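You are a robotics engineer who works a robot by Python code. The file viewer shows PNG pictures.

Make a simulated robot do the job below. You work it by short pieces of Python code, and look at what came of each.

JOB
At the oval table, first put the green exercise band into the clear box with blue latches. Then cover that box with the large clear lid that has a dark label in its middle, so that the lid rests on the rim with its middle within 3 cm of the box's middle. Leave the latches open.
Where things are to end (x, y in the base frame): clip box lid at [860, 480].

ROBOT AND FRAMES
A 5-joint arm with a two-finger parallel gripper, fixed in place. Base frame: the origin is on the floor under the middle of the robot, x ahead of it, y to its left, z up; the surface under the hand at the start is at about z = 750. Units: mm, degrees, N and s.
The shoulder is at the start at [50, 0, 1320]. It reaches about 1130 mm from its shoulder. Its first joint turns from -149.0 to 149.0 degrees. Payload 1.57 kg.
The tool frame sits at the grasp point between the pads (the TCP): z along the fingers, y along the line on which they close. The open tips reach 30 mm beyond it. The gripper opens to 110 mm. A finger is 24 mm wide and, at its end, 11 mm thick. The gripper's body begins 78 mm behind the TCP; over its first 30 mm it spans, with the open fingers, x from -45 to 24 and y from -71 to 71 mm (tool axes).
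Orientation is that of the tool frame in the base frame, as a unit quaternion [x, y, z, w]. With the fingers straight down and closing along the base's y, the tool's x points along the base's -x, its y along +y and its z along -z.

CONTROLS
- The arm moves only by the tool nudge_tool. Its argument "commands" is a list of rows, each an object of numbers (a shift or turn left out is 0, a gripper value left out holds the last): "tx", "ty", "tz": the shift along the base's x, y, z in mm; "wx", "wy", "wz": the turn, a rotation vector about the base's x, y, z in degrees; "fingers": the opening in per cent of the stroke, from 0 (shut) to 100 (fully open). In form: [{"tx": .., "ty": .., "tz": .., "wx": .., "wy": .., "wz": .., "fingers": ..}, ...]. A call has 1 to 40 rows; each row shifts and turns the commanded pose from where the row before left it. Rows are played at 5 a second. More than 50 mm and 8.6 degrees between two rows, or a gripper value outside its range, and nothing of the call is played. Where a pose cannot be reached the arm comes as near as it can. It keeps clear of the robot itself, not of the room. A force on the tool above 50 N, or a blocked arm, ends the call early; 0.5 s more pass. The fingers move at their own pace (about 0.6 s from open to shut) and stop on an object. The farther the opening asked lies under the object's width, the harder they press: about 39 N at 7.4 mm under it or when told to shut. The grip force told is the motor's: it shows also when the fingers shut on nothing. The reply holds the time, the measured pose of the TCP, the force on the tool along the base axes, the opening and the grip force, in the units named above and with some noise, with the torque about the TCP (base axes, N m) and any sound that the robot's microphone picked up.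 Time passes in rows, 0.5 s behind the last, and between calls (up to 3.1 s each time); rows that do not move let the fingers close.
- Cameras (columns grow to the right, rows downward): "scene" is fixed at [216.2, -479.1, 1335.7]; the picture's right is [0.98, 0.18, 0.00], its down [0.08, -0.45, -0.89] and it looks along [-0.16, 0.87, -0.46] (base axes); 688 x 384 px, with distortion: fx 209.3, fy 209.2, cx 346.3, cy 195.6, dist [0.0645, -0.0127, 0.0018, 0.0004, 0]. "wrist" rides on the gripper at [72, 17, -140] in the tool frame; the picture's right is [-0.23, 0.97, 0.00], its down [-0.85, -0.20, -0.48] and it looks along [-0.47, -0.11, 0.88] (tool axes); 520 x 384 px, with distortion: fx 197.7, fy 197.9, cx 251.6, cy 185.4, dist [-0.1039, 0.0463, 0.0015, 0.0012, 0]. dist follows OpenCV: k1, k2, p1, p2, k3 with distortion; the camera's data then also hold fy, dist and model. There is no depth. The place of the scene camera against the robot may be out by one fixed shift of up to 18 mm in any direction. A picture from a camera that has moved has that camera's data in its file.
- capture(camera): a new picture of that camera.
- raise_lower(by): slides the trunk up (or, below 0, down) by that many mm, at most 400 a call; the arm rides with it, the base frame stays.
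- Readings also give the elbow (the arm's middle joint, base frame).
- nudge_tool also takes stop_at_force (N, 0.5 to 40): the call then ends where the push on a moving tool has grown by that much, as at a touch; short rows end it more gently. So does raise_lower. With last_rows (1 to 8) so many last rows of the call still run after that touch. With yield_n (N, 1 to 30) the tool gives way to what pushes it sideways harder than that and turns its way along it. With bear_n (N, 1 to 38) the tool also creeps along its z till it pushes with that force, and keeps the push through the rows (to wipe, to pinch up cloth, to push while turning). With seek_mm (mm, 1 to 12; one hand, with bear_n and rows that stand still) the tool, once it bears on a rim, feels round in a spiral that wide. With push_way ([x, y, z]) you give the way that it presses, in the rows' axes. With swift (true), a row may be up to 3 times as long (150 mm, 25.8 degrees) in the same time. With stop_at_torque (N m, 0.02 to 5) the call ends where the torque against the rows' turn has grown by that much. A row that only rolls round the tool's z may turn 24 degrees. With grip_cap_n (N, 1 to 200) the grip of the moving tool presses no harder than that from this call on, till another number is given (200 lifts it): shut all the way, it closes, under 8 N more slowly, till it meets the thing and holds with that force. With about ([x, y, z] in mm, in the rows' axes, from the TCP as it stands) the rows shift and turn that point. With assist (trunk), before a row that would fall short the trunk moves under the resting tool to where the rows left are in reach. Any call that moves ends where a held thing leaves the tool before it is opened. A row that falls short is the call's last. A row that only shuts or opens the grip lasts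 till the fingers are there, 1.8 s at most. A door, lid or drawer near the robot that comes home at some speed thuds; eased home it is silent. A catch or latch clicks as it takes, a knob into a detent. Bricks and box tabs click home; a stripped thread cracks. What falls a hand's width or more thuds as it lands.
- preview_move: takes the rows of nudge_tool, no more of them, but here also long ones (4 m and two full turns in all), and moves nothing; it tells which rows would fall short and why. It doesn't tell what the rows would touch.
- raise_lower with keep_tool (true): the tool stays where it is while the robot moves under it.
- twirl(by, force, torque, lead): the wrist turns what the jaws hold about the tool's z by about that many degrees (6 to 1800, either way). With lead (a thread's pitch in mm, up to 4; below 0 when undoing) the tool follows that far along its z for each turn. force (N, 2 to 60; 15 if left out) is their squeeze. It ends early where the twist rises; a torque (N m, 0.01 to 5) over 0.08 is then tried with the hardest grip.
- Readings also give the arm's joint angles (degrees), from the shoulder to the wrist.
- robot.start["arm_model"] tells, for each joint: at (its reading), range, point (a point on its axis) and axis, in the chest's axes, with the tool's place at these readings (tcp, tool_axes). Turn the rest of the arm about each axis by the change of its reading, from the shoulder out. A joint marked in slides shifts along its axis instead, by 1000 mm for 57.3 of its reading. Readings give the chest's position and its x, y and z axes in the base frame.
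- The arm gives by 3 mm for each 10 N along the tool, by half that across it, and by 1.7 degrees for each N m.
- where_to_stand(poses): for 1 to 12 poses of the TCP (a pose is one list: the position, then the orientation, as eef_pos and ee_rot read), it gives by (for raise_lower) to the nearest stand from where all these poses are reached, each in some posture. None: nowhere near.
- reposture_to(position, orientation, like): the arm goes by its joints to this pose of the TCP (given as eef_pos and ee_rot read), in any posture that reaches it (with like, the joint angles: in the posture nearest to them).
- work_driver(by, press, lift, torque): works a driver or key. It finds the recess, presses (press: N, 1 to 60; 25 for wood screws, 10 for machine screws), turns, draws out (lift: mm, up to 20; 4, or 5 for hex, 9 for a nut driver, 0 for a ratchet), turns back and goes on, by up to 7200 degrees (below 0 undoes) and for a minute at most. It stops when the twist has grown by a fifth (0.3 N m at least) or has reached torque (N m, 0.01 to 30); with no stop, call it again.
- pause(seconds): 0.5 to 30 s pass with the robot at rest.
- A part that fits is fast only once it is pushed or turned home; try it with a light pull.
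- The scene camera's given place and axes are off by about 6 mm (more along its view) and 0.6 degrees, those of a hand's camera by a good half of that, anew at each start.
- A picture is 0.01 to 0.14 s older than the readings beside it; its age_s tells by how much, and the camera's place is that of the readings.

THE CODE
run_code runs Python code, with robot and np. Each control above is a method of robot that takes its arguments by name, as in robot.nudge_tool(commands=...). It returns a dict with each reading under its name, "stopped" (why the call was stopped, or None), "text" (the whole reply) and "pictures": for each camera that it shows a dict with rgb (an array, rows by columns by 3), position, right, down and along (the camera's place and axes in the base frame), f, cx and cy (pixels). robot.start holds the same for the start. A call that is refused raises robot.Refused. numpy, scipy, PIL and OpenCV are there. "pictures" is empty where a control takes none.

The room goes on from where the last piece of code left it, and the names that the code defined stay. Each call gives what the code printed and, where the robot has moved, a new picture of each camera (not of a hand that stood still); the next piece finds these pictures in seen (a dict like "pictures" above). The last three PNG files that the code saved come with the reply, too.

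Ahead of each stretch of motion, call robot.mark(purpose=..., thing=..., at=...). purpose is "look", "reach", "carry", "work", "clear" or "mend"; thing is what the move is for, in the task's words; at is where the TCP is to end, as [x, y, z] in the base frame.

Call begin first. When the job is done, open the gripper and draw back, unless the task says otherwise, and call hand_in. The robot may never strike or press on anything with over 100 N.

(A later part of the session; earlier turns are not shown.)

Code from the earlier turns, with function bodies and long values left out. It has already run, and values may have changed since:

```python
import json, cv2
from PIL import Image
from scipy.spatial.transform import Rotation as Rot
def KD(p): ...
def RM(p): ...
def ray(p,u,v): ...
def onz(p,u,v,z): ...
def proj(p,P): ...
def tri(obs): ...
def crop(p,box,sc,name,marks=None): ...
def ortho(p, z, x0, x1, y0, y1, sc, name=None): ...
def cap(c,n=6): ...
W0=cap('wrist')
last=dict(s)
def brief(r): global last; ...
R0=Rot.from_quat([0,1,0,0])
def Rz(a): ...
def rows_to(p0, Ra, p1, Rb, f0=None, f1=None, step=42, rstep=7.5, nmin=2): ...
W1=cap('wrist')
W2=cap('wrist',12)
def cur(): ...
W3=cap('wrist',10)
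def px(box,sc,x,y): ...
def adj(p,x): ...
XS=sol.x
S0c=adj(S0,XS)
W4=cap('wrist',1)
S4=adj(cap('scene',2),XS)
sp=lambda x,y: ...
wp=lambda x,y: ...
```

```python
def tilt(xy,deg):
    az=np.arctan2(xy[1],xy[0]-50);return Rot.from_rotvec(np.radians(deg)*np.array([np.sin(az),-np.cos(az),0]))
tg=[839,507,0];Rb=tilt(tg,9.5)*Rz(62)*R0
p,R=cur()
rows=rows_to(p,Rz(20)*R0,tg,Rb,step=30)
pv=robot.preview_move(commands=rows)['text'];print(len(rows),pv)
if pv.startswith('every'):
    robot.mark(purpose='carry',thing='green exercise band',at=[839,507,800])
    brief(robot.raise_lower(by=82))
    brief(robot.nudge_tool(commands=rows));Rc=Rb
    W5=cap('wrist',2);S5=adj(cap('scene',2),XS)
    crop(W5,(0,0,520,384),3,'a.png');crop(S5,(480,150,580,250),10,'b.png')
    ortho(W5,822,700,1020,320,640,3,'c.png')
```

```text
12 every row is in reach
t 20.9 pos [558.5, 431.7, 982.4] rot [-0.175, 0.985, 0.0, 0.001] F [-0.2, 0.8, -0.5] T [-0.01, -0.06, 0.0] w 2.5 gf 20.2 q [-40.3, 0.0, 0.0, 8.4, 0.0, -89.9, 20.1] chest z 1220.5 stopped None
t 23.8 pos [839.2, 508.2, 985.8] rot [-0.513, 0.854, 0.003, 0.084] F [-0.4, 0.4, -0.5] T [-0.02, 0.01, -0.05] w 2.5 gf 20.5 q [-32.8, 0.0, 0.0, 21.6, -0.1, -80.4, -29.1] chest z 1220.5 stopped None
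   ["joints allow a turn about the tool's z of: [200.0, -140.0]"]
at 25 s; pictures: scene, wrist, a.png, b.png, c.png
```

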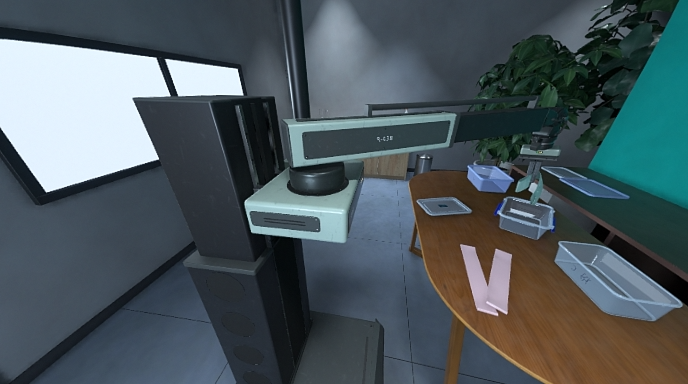

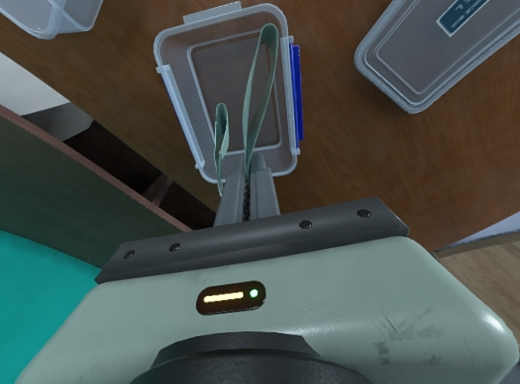

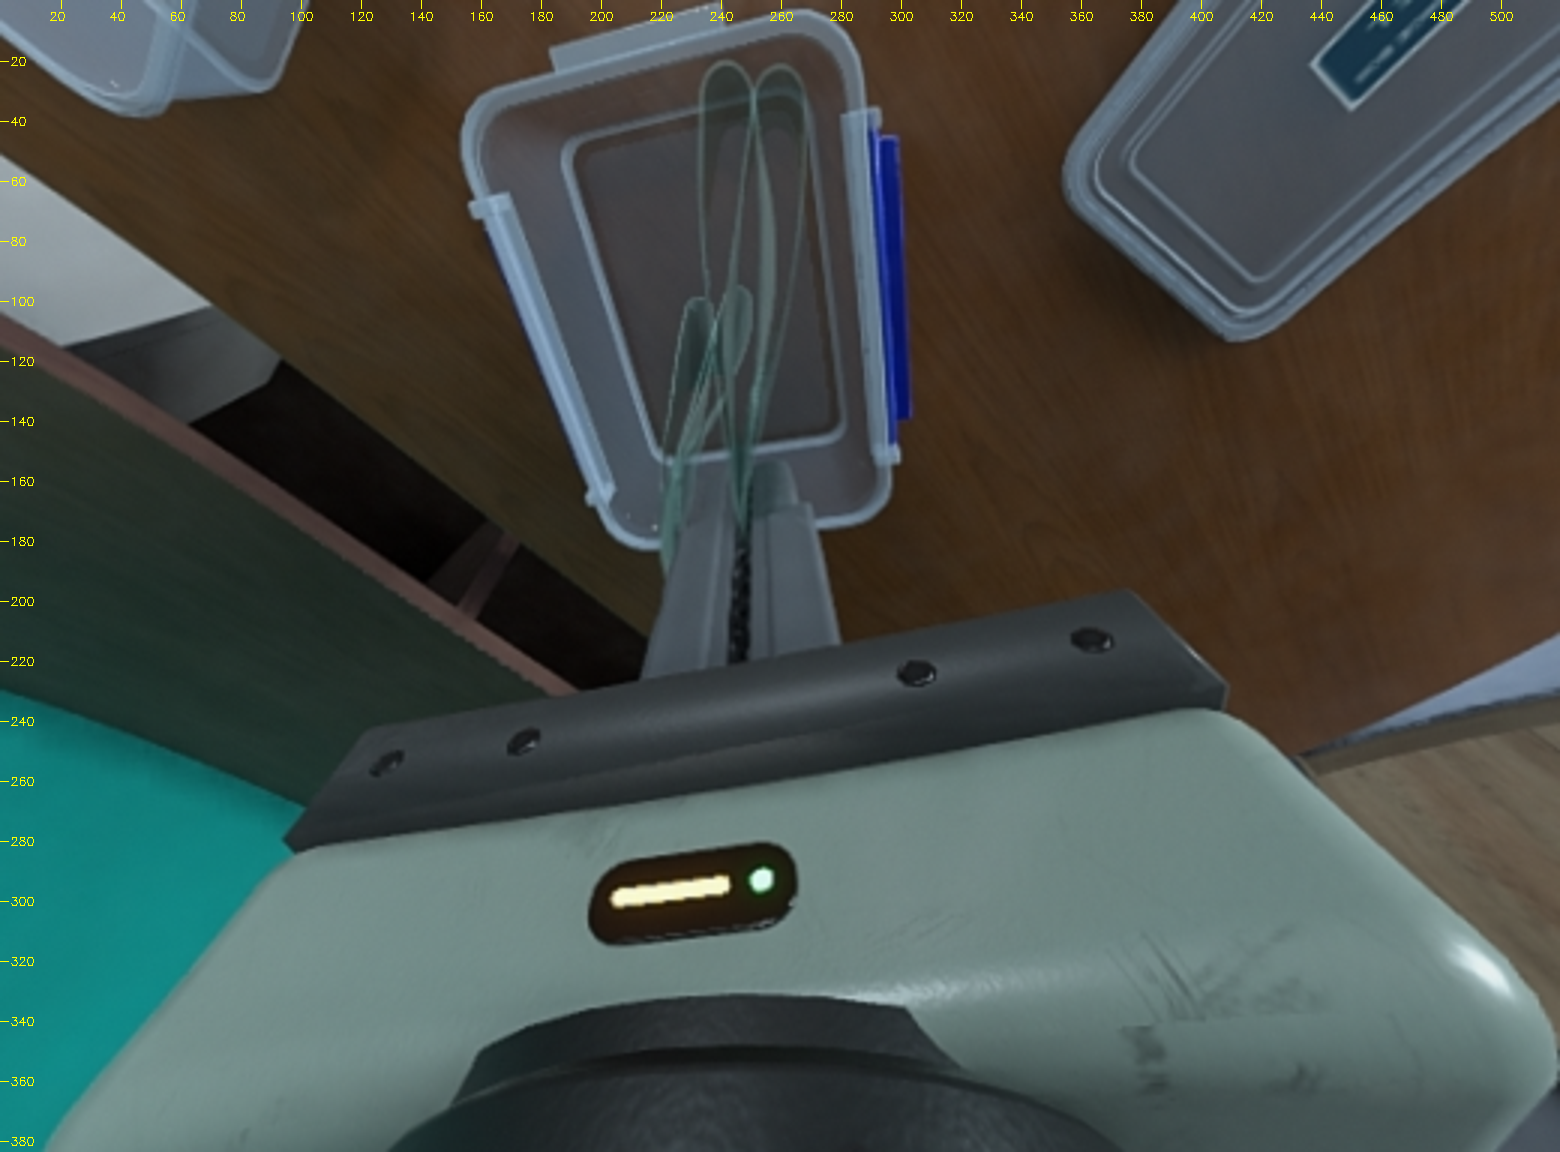

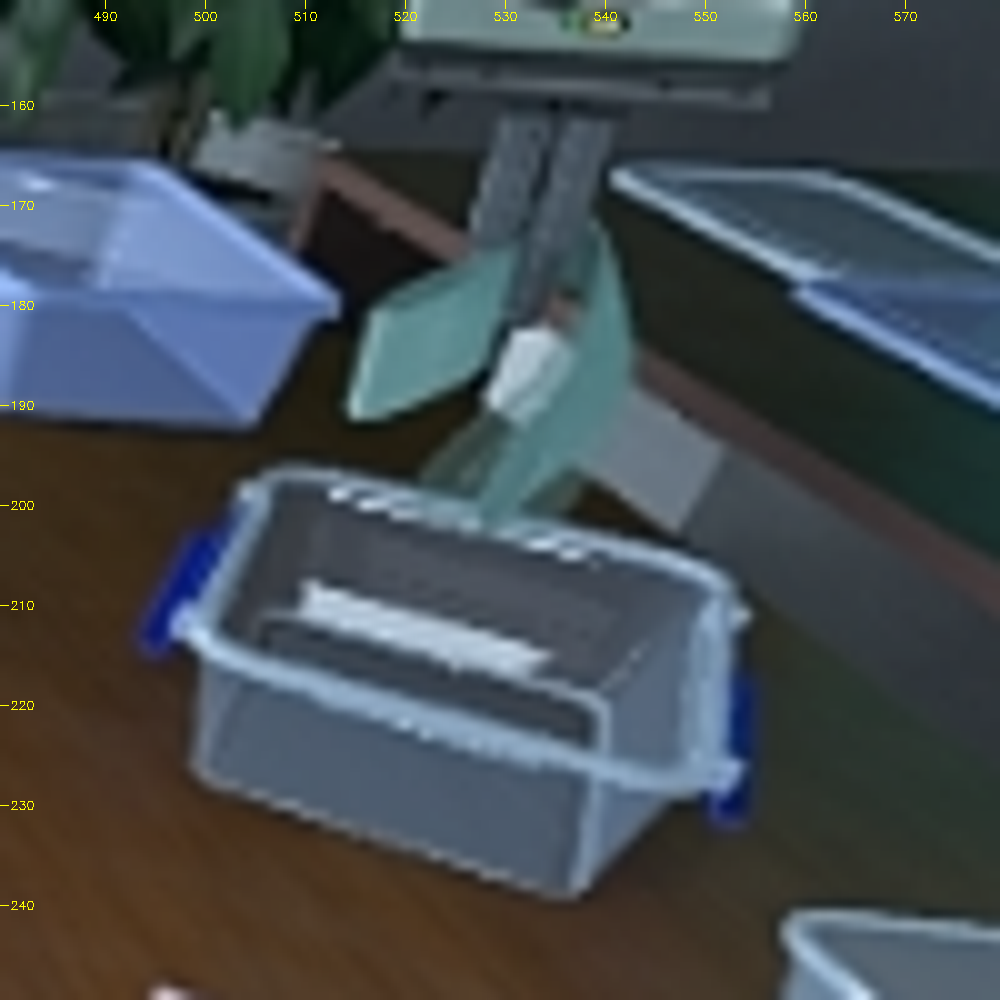

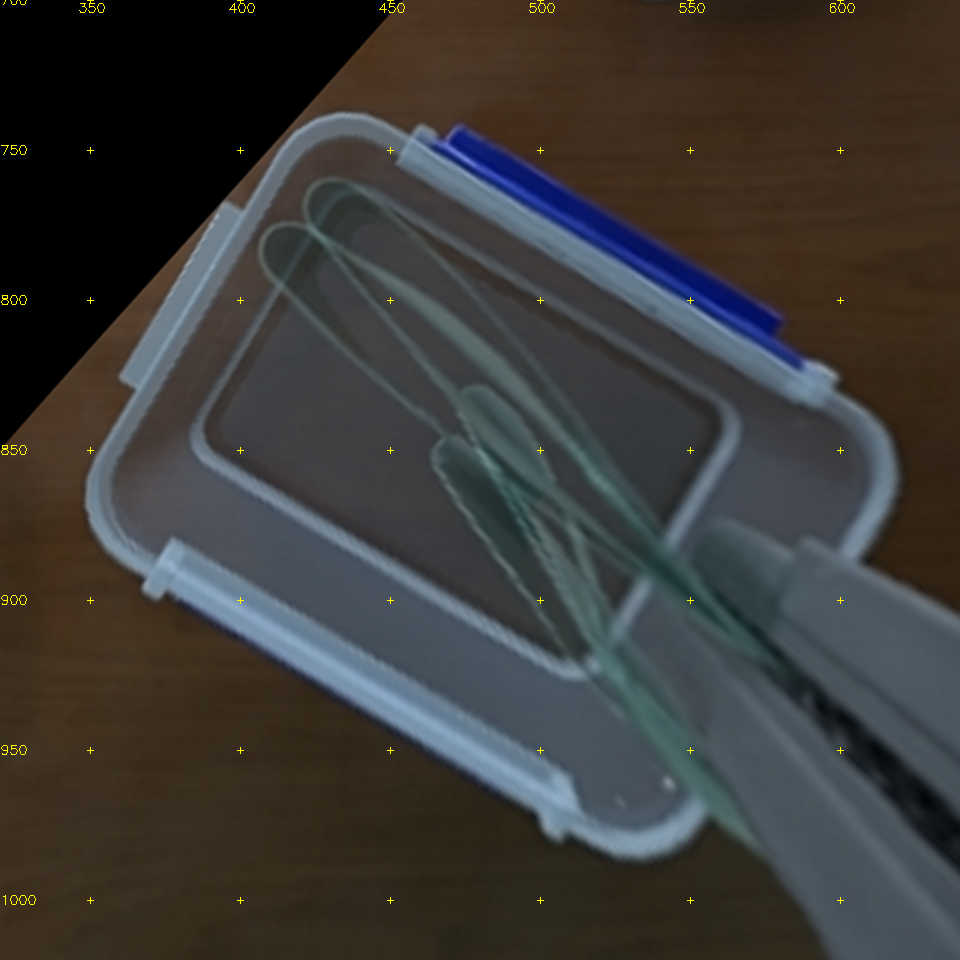

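```python
W5=cap('wrist',1);S5=adj(cap('scene',1),XS)
crop(W5,(140,0,320,230),5,'a.png');crop(S5,(480,150,580,250),10,'b.png')
wp=lambda x,y:px((0,0),3,x,y)
print(tri([(W5,*wp(474,209)),(W0,*wp(1317,527)),(S0c,*px((485,185),16,1100,670))]))
print(tri([(W5,*wp(589,498)),(W0,*wp(1480,578)),(S0c,*px((485,185),16,1112,425))]))
print(tri([(W5,*wp(877,114)),(S0c,*px((485,185),16,200,435))]))
print(tri([(W5,*wp(897,456)),(S0c,*px((485,185),16,308,228))]))
print(tri([(W5,*wp(550,50)),(W0,*wp(1323,444))]))
```

```text
(array([896.3, 369.6, 817.3]), [1.5, 1.0, 0.7])
(array([975.7, 504.4, 817.4]), [2.4, 1.4, 1.1])
(array([741.2, 462.3, 810.9]), [0.8, 0.8])
(array([824.5, 600.2, 813.1]), [1.1, 1.1])
(array([825.2, 358.6, 815.6]), [1.4, 1.4])
at 28 s; pictures: a.png, b.png
```

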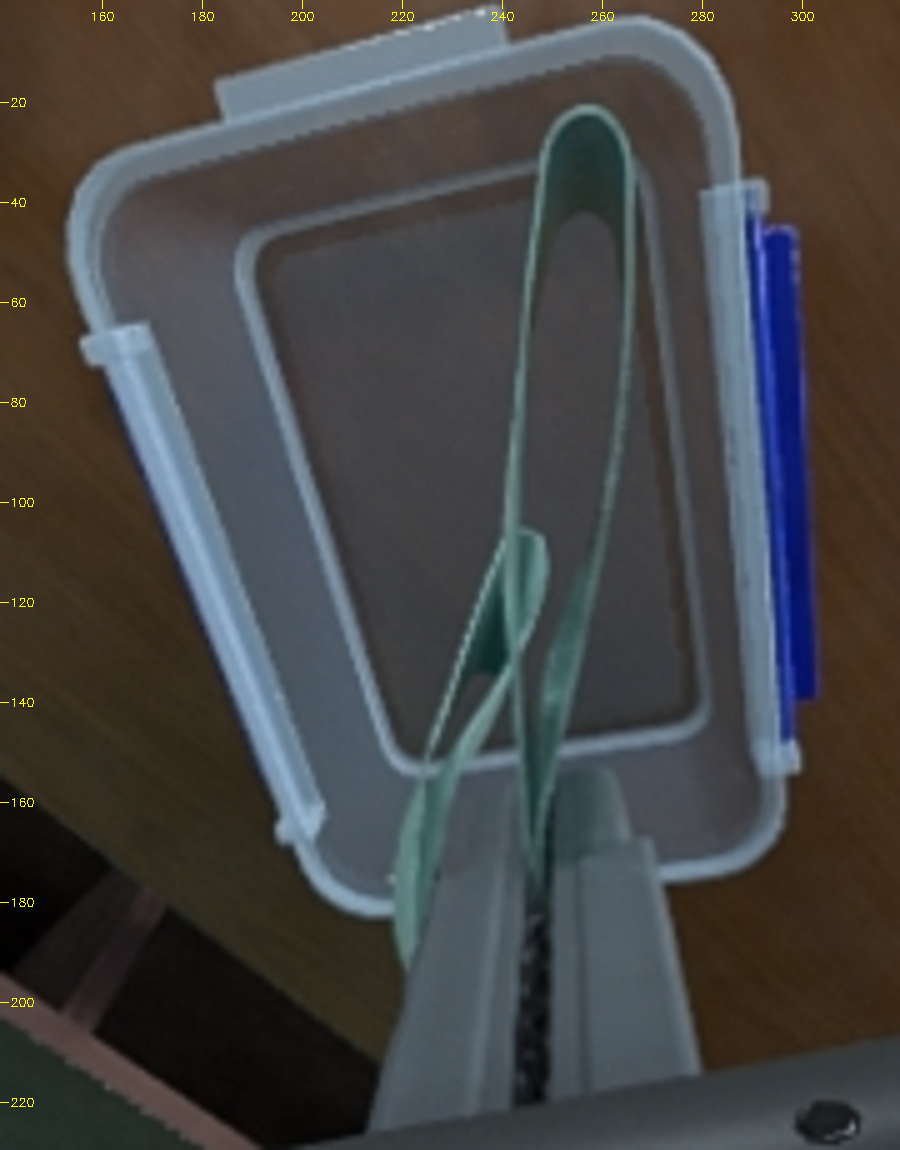

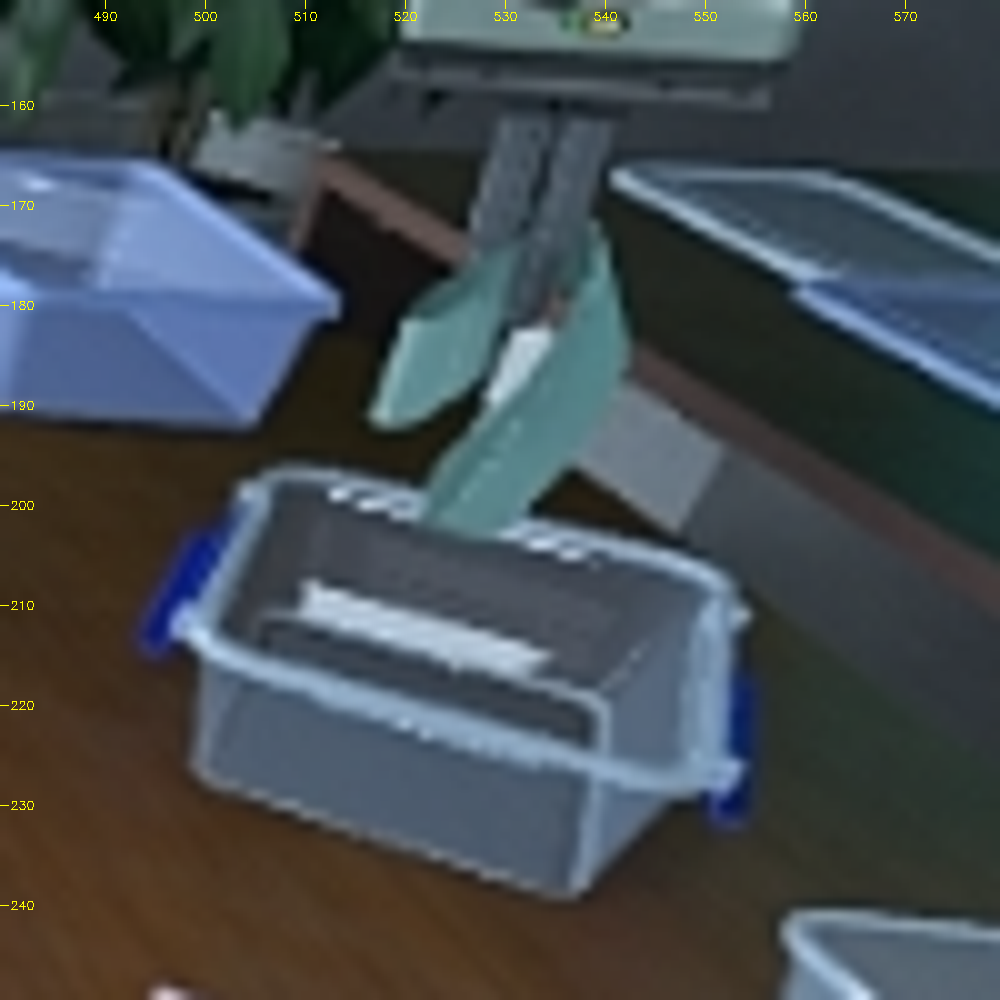

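```python
BC=np.array([861,484.]);BA=59.2
bu=np.array([np.cos(np.radians(BA)),np.sin(np.radians(BA))]);bv=np.array([-bu[1],bu[0]])
def inbox(X): d=np.array(X[:2])-BC; return np.array([d@bu,d@bv,X[2]])
sp=lambda x,y:px((480,150),10,x,y); wp=lambda x,y:px((140,0),5,x,y)
for a,b in [((412,322),(590,107)),((382,428),(587,215)),((432,522),(527,530)),((487,538),(495,672))]:
    X,e=tri([(S5,*sp(*a)),(W5,*wp(*b))]);print(X,e,inbox(X))
print(inbox(last['eef_pos']))
for b in [(240,250),(640,160),(705,728),(405,772)]: print(inbox(onz(W5,*wp(*b),752)))
for b in [(400,60),(400,110),(75,280),(100,280),(700,880),(780,800),(735,140),(705,140)]: print(inbox(onz(W5,*wp(*b),822)))
```

```text
[766.1 432.  974.5] [1.2, 1.2] [-93.3  54.8 974.5]
[774.6 438.7 924.2] [0.7, 0.7] [-83.2  51.  924.2]
[830.1 478.1 863.8] [0.4, 0.4] [-20.9  23.5 863.8]
[868.9 504.2 845.3] [0.0, 0.0] [ 21.4   3.5 845.3]
[  9.6  31.1 985.8]
[-94.5 -62.7 752. ]
[-93.   63.4 752. ]
[ 95.2  62.5 752. ]
[ 95.  -61.4 752. ]
[-120.2   10.6  822. ]
[-111.5    8.1  822. ]
[-95.4 -84.9 822. ]
[-94.  -78.4 822. ]
[118.7  53.4 822. ]
[ 90.3  83.  822. ]
[-91.1  84.2 822. ]
[-92.3  77.3 822. ]
at 28 s; pictures: none, as the robot has not moved
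```

```python
robot.mark(purpose='carry',thing='green exercise band',at=[839,508,803])
brief(robot.raise_lower(by=803-last['eef_pos'][2]))
W6=cap('wrist',1);S6=adj(cap('scene',1),XS)
crop(W6,(0,0,520,384),3,'a.png');crop(S6,(480,150,580,250),10,'b.png')
```

```text
t 30.6 pos [836.9, 505.6, 801.6] rot [-0.512, 0.855, 0.003, 0.085] F [-0.2, 0.6, -0.1] T [0.03, -0.01, -0.07] w 2.5 gf 20.3 q [-32.8, 0.0, 0.0, 21.5, -0.1, -80.4, -29.1] chest z 1036.1 stopped None
at 31 s; pictures: scene, wrist, a.png, b.png
```

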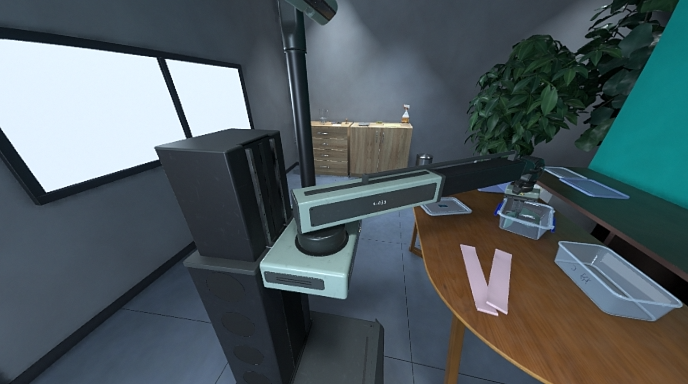

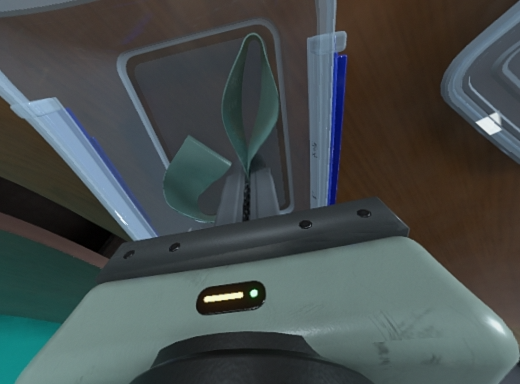

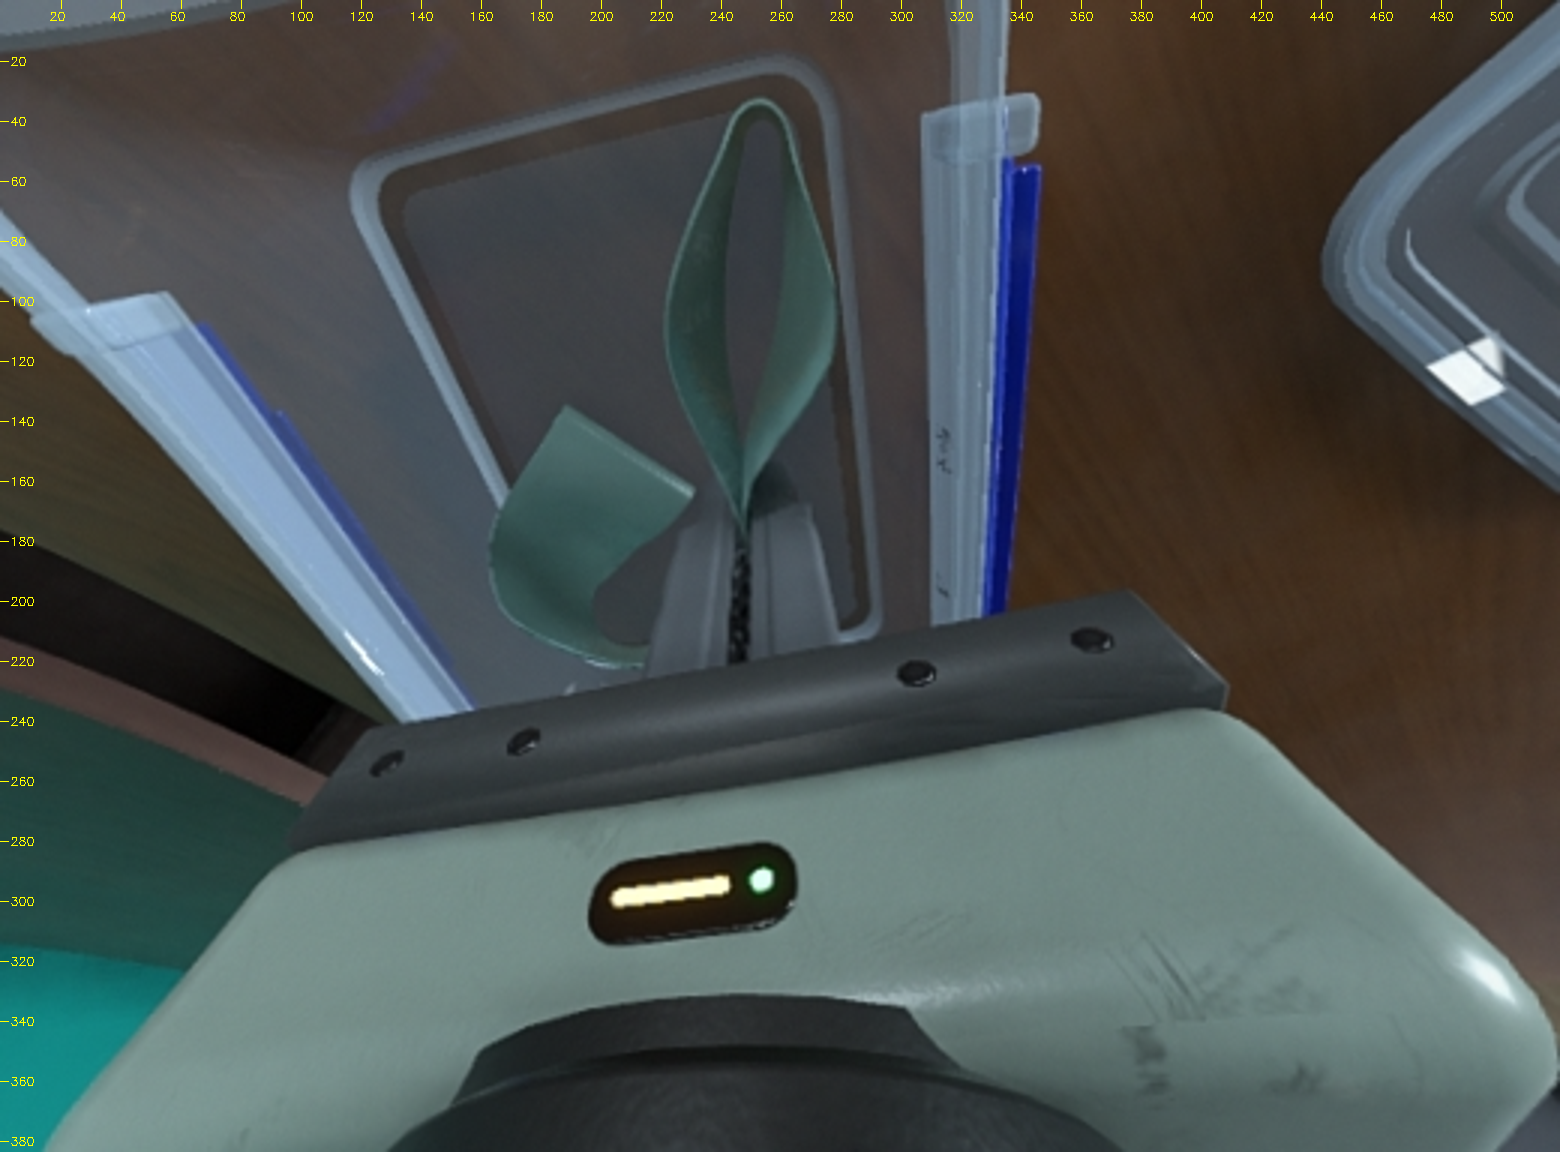

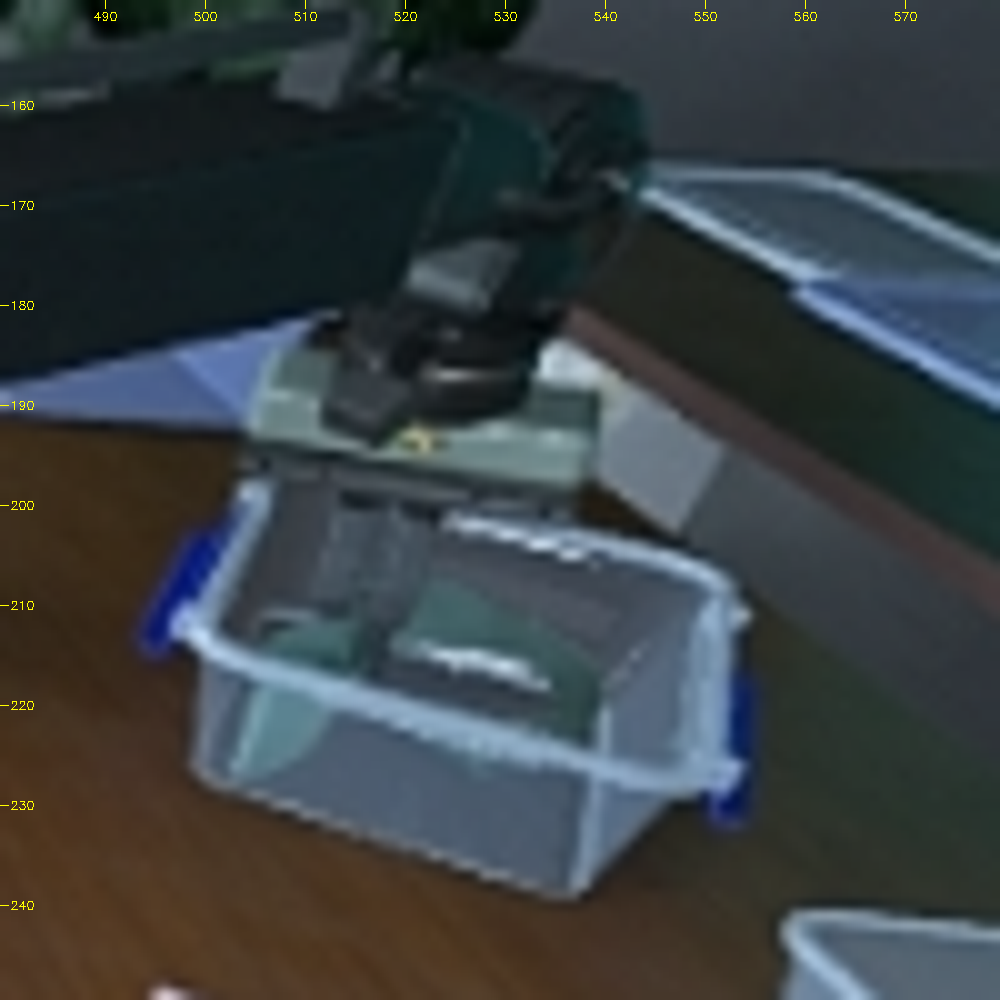

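```python
robot.mark(purpose='clear',thing='green exercise band',at=[838,507,885])
brief(robot.nudge_tool(commands=[dict(fingers=22)]))
brief(robot.raise_lower(by=83))
W7=cap('wrist',4);S7=adj(cap('scene',4),XS)
crop(W7,(0,0,520,384),3,'a.png');crop(S7,(480,150,580,250),10,'b.png')
```

```text
t 31.4 pos [837.0, 505.6, 802.1] rot [-0.512, 0.855, 0.003, 0.085] F [0.3, -0.1, -0.1] T [0.04, -0.03, -0.01] w 24.5 gf 0.0 q [-32.8, 0.0, 0.0, 21.5, -0.1, -80.3, -29.1] chest z 1036.5 stopped None
   ['mean force: [0.1, 0.1, -0.05]', "joints allow a turn about the tool's z of: [200.0, -140.0]"]
t 32.9 pos [838.7, 505.3, 885.2] rot [-0.512, 0.855, 0.002, 0.084] F [-0.3, -0.4, -0.9] T [-0.04, 0.0, -0.01] w 24.5 gf 0.1 q [-32.8, 0.0, 0.0, 21.6, -0.1, -80.4, -29.1] chest z 1120.6 stopped None
at 33 s; pictures: scene, wrist, a.png, b.png
```

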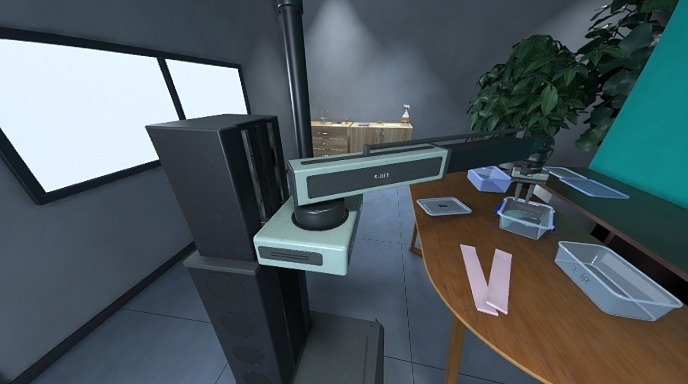

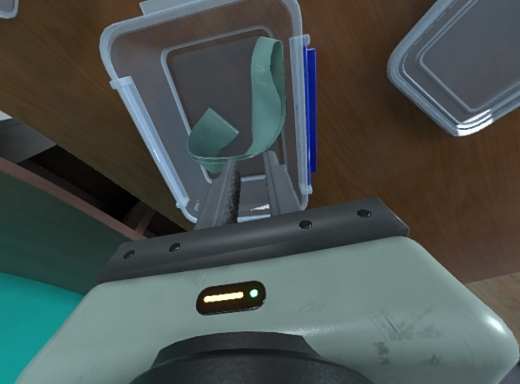

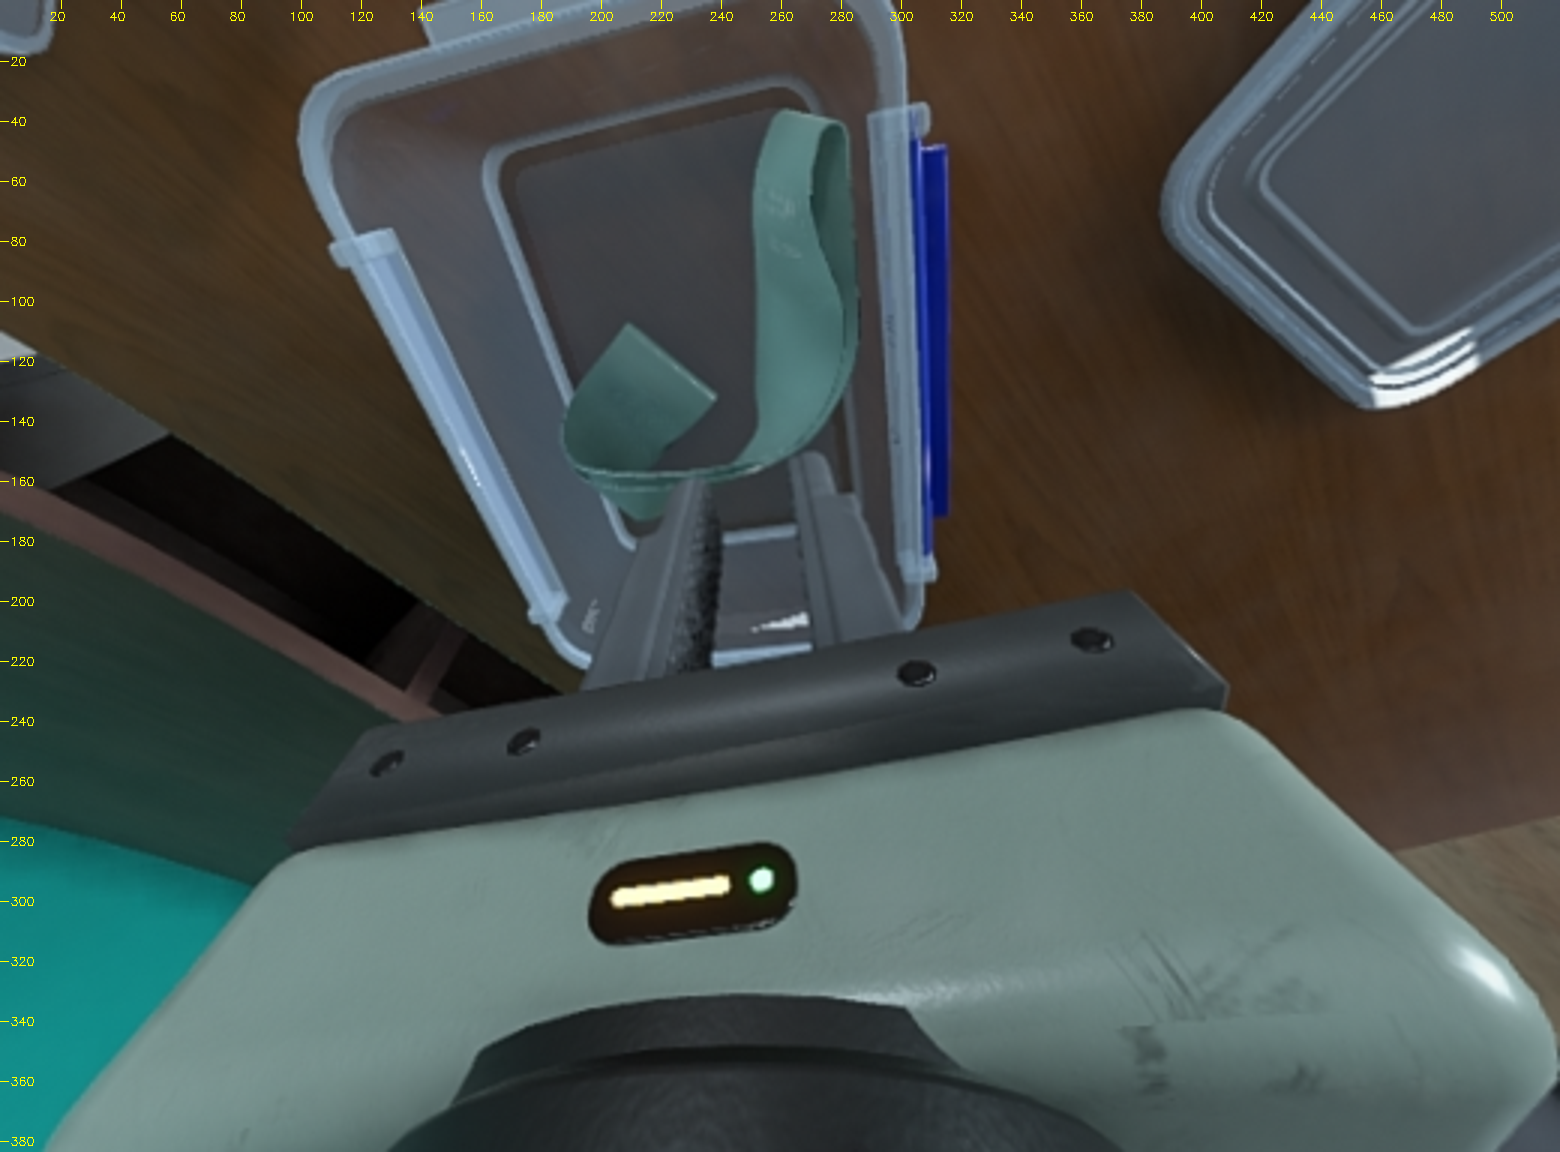

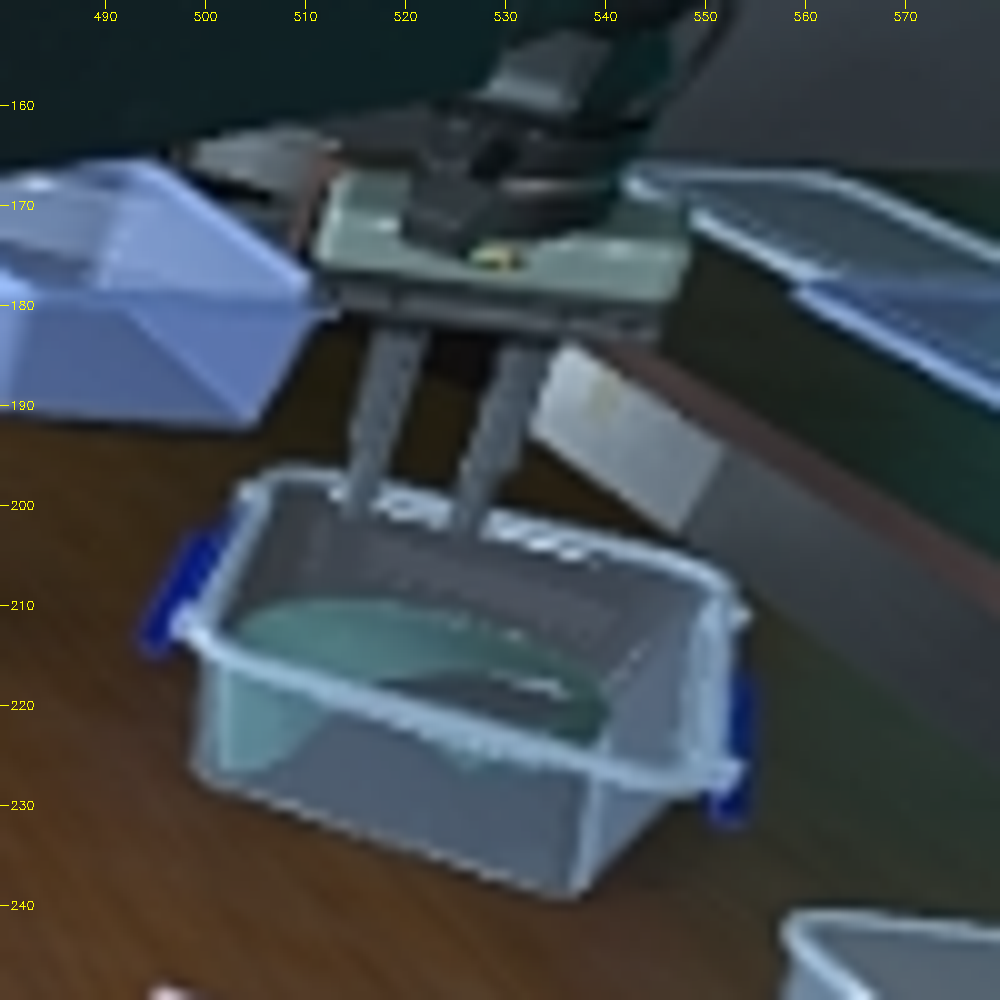

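```python
wp=lambda x,y:px((0,0),3,x,y)
mk=[]
for b in [(835,122),(858,300),(840,390),(790,450),(700,475),(600,470),(563,430)]:
    for z in [790,805,820]: mk.append(proj(S7,onz(W7,*wp(*b),z))[0])
crop(S7,(490,190,560,245),14,'a.png',mk)
from scipy.ndimage import map_coordinates
LC=np.array([550.,589.]);LA=19.0
def lidpt(u,v,z,LC=None,LA=None):
    LC=globals()['LC'] if LC is None else LC; LA=globals()['LA'] if LA is None else LA
    c,sn=np.cos(np.radians(LA)),np.sin(np.radians(LA));u,v,z=np.broadcast_arrays(u,v,z)
    return np.stack([LC[0]+c*u-sn*v,LC[1]+sn*u+c*v,z],-1).astype(float)
def lidview(p,z,u0=-135,u1=135,v0=-100,v1=100,sc=2.5):
    Uu,Vv=np.meshgrid(np.arange(u0,u1,1/sc),np.arange(v0,v1,1/sc),indexing='ij')
    uv=proj(p,lidpt(Uu,Vv,z).reshape(-1,3)).astype('f')
    a=cv2.remap(p['rgb'],uv[:,0].reshape(Uu.shape),uv[:,1].reshape(Uu.shape),cv2.INTER_CUBIC)
    return np.clip(a*1.5,0,255).astype('uint8')
vs=[W1,W2,W3,W4,W5,W7]
Image.fromarray(np.vstack([np.hstack([lidview(p,756) for p in vs[:3]]),np.hstack([lidview(p,756) for p in vs[3:]])])).save('b.png')
c,sn=np.cos(np.radians(LA)),np.sin(np.radians(LA))
for p in vs+[W6]:
    d=p['position'][:2]-LC;print(round(d@[c,sn]),round(d@[-sn,c]),round(p['position'][2]-756))
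a=np.array(Image.fromarray(W7['rgb']).crop((380,10,520,145)).resize((1120,1080),Image.BICUBIC));b=np.array(Image.fromarray(W6['rgb']).crop((430,20,520,155)).resize((720,1080),Image.BICUBIC))
Image.fromarray(np.clip(np.hstack([a,b])*1.6,0,255).astype('uint8')).save('c.png')
```

```text
-146 -150 464
-146 -149 275
-115 -137 169
-115 -136 283
160 -213 354
160 -213 255
160 -214 170
at 33 s; pictures: a.png, b.png, c.png
```

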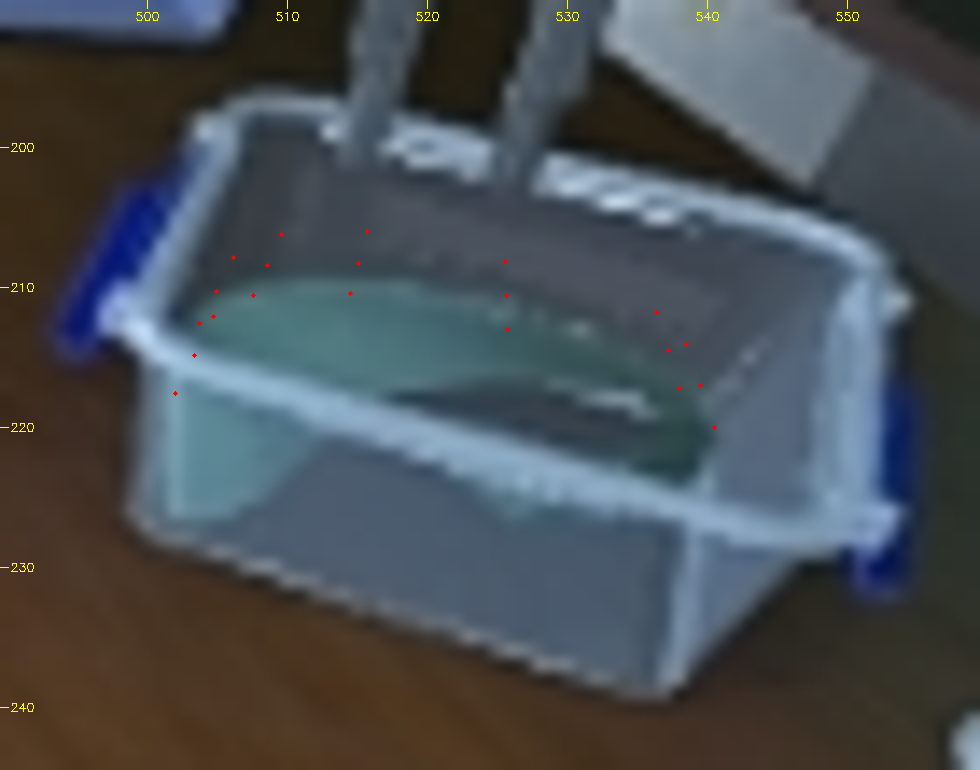

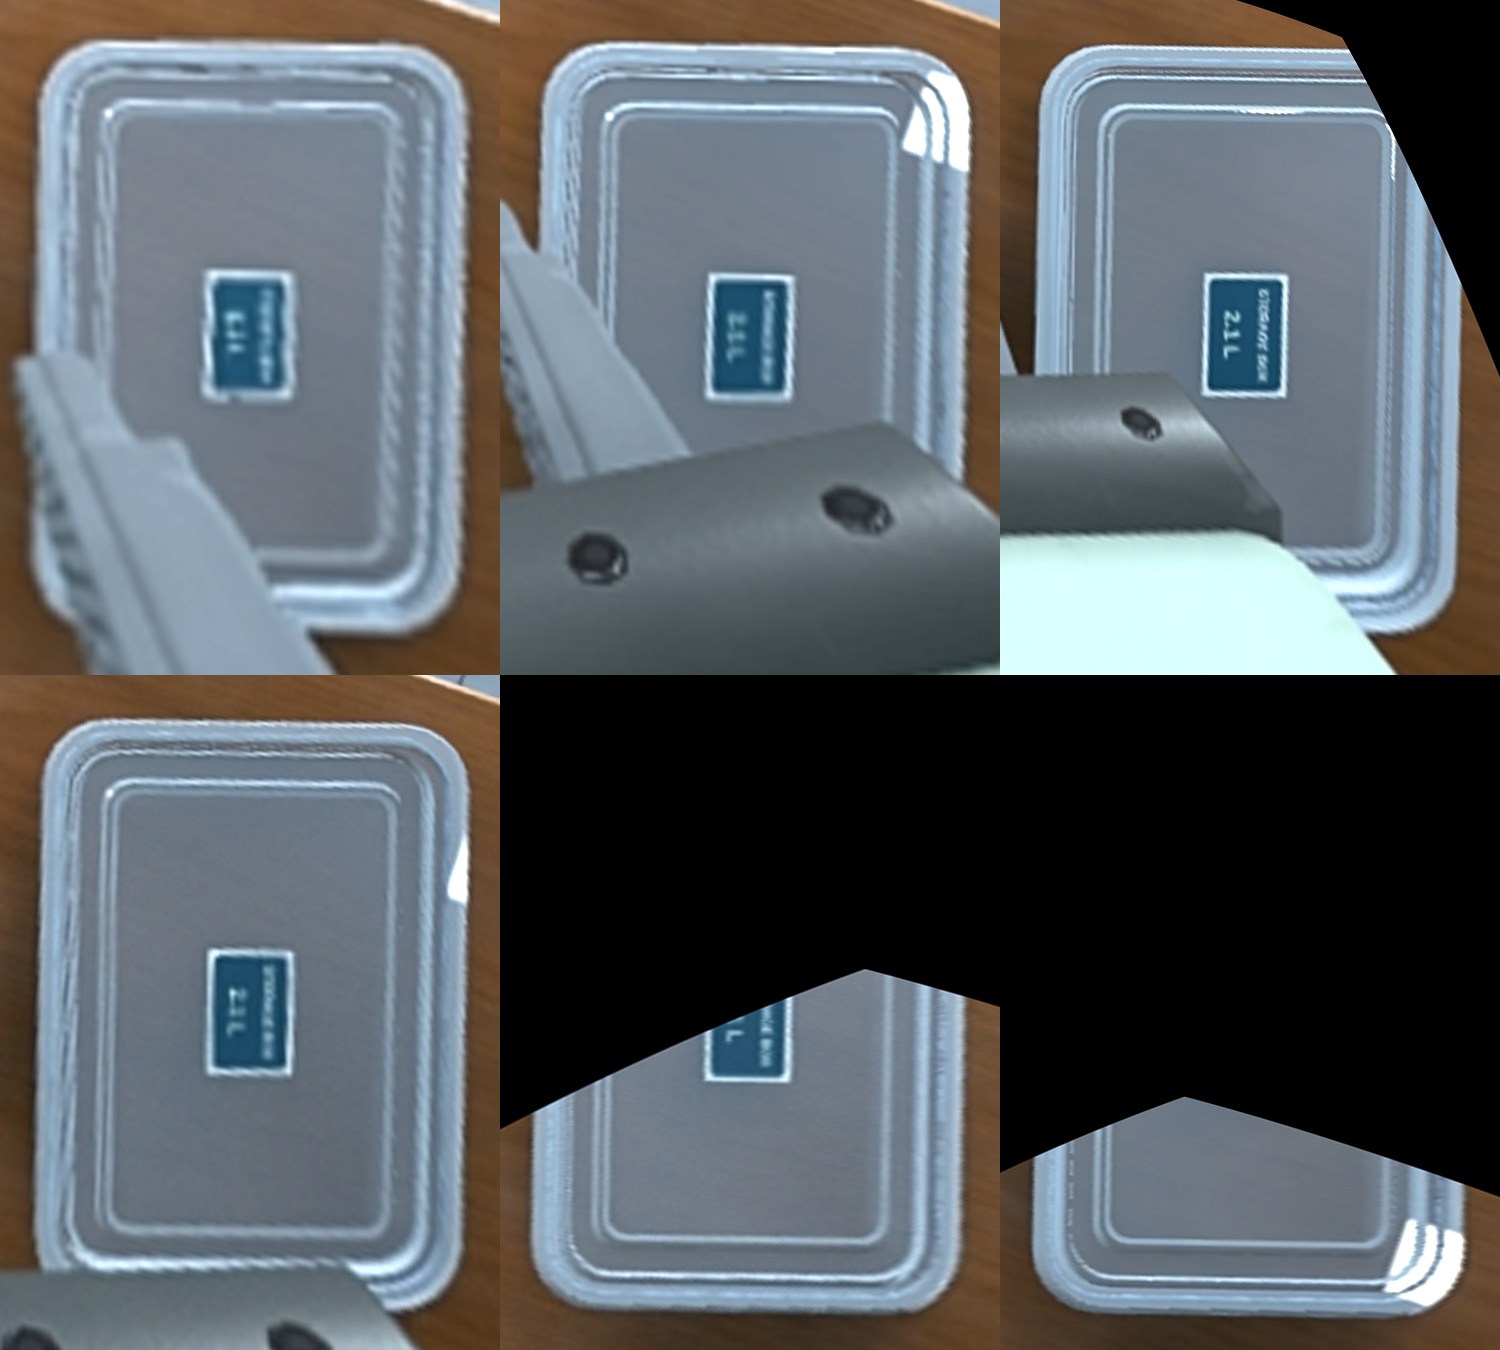

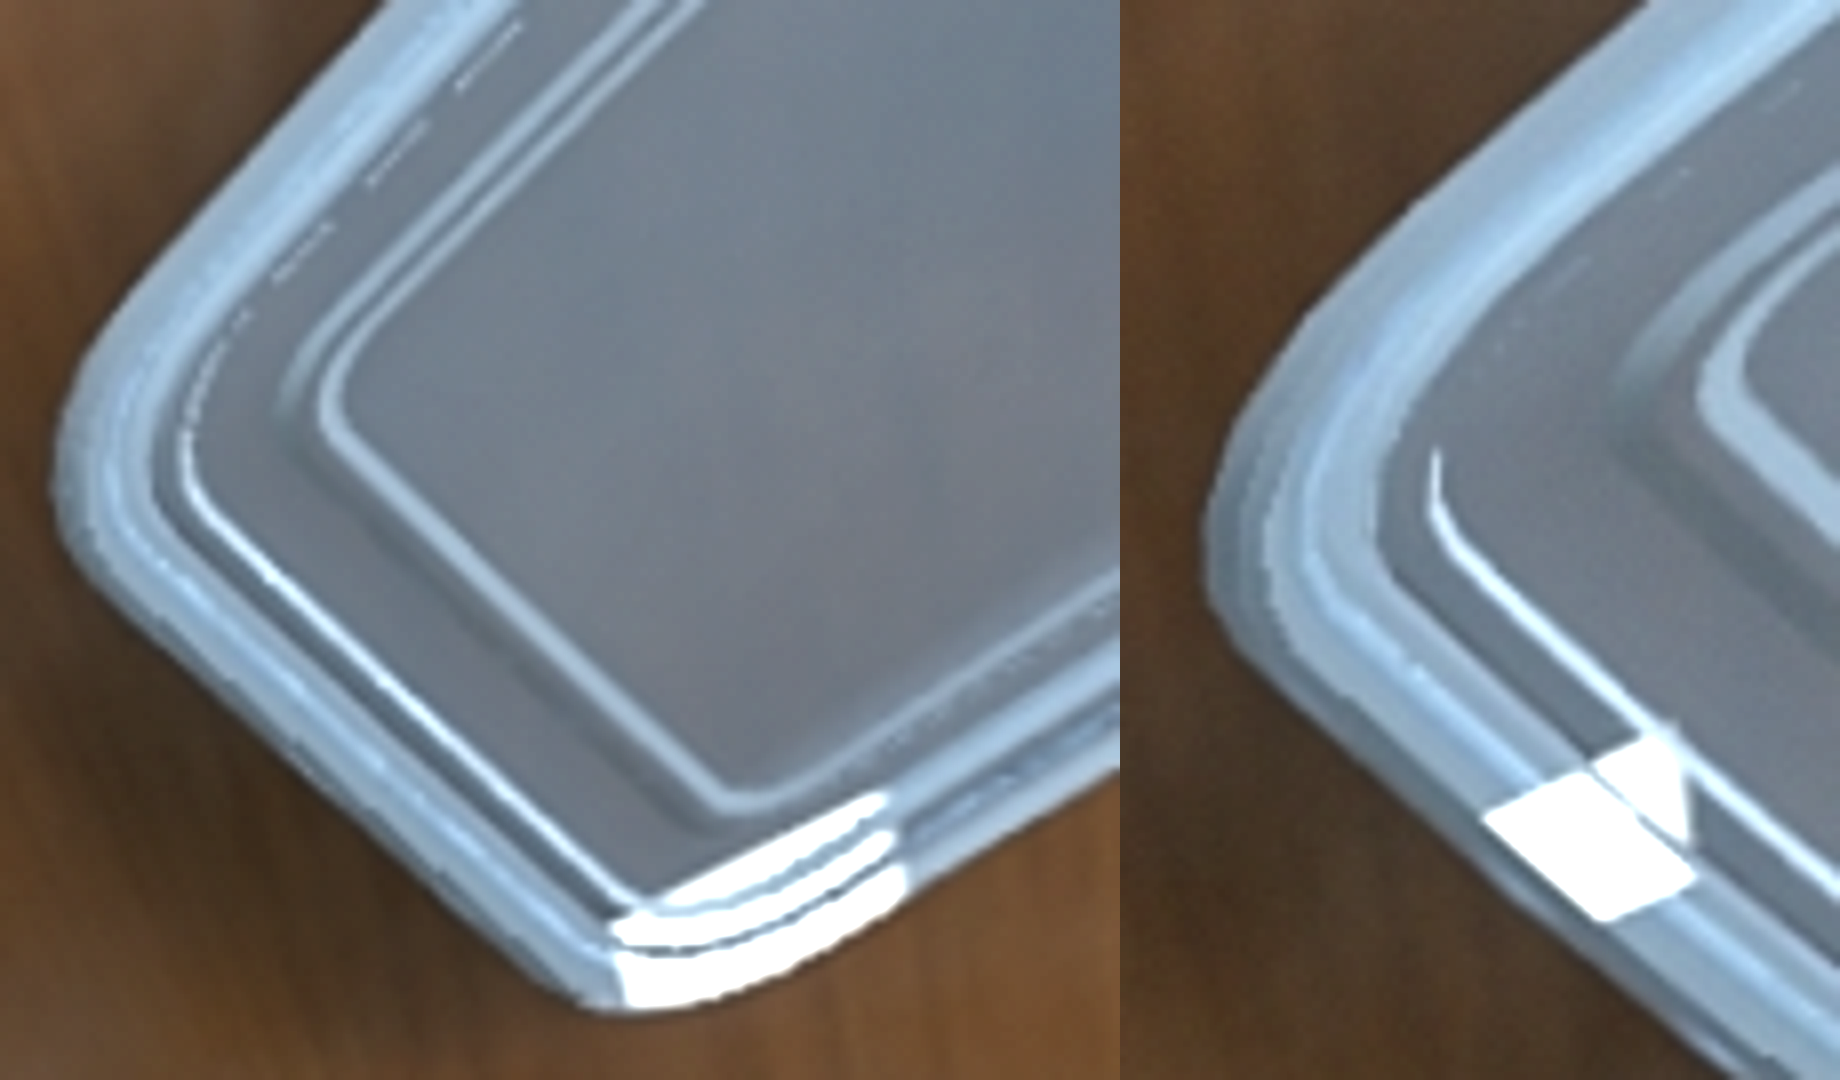

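```python
LA=19.8
def strip(p,side,rng,z=756,sc=20):
    # returns picture: columns = distance from lid centre outward
    if side in('+v','-v'): d=np.arange(48,98,1/sc)
    else: d=np.arange(80,130,1/sc)
    t=np.linspace(rng[0],rng[1],60);T,Dd=np.meshgrid(t,d,indexing='ij');sg=1 if side[0]=='+' else -1
    Pp=lidpt(T,sg*Dd,z) if side[1]=='v' else lidpt(sg*Dd,T,z)
    uv=proj(p,Pp.reshape(-1,3)).astype('f')
    a=cv2.remap(p['rgb'],uv[:,0].reshape(T.shape),uv[:,1].reshape(T.shape),cv2.INTER_CUBIC).astype(float)
    m=np.repeat(a.mean(0)[None],70,0);m=np.clip(m*1.6,0,255).astype('uint8').copy()
    c,sn=np.cos(np.radians(LA)),np.sin(np.radians(LA));dd=p['position'][:2]-LC;cp=sg*(dd@[-sn,c] if side[1]=='v' else dd@[c,sn]);e=80 if side[1]=='v' else 112
    cv2.putText(m,'%s tan=%.2f'%(side,(e-cp)/(p['position'][2]-z)),(0,62),0,0.5,(255,255,0),1)
    for k in range(int(d[0]),int(d[-1])+1):
        x=int((k-d[0])*sc);cv2.line(m,(x,0),(x,8 if k%5 else 14),(255,255,0),1)
        if k%5==0: cv2.putText(m,str(k),(x-10,26),0,0.4,(255,0,0),1)
    return m
A=np.vstack([strip(W3,'+v',(-15,30)),strip(W7,'+v',(70,82)),strip(W5,'+v',(20,80)),strip(W2,'+v',(-60,20)),strip(W4,'+v',(-30,40)),strip(W1,'+v',(-50,50)),strip(W1,'-v',(-70,0)),strip(W4,'-v',(-40,40)),strip(W3,'-v',(-30,10)),strip(W5,'-v',(50,85)),strip(W7,'-v',(62,88))])
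B=np.vstack([strip(W3,'+u',(47,55)),strip(W1,'+u',(25,50)),strip(W3,'-u',(-25,25)),strip(W4,'-u',(-25,25)),strip(W2,'-u',(-25,25)),strip(W5,'+u',(-25,25)),strip(W7,'+u',(-25,25)),strip(W6,'+u',(-55,-40))])
Image.fromarray(A).save('a.png');Image.fromarray(B).save('b.png')
a=np.array(Image.fromarray(W3['rgb']).crop((400,160,520,265)).resize((1440,1260),Image.BICUBIC));Image.fromarray(np.clip(a*1.6,0,255).astype('uint8')).save('c.png')
```

```text
at 33 s; pictures: a.png, b.png, c.png
```

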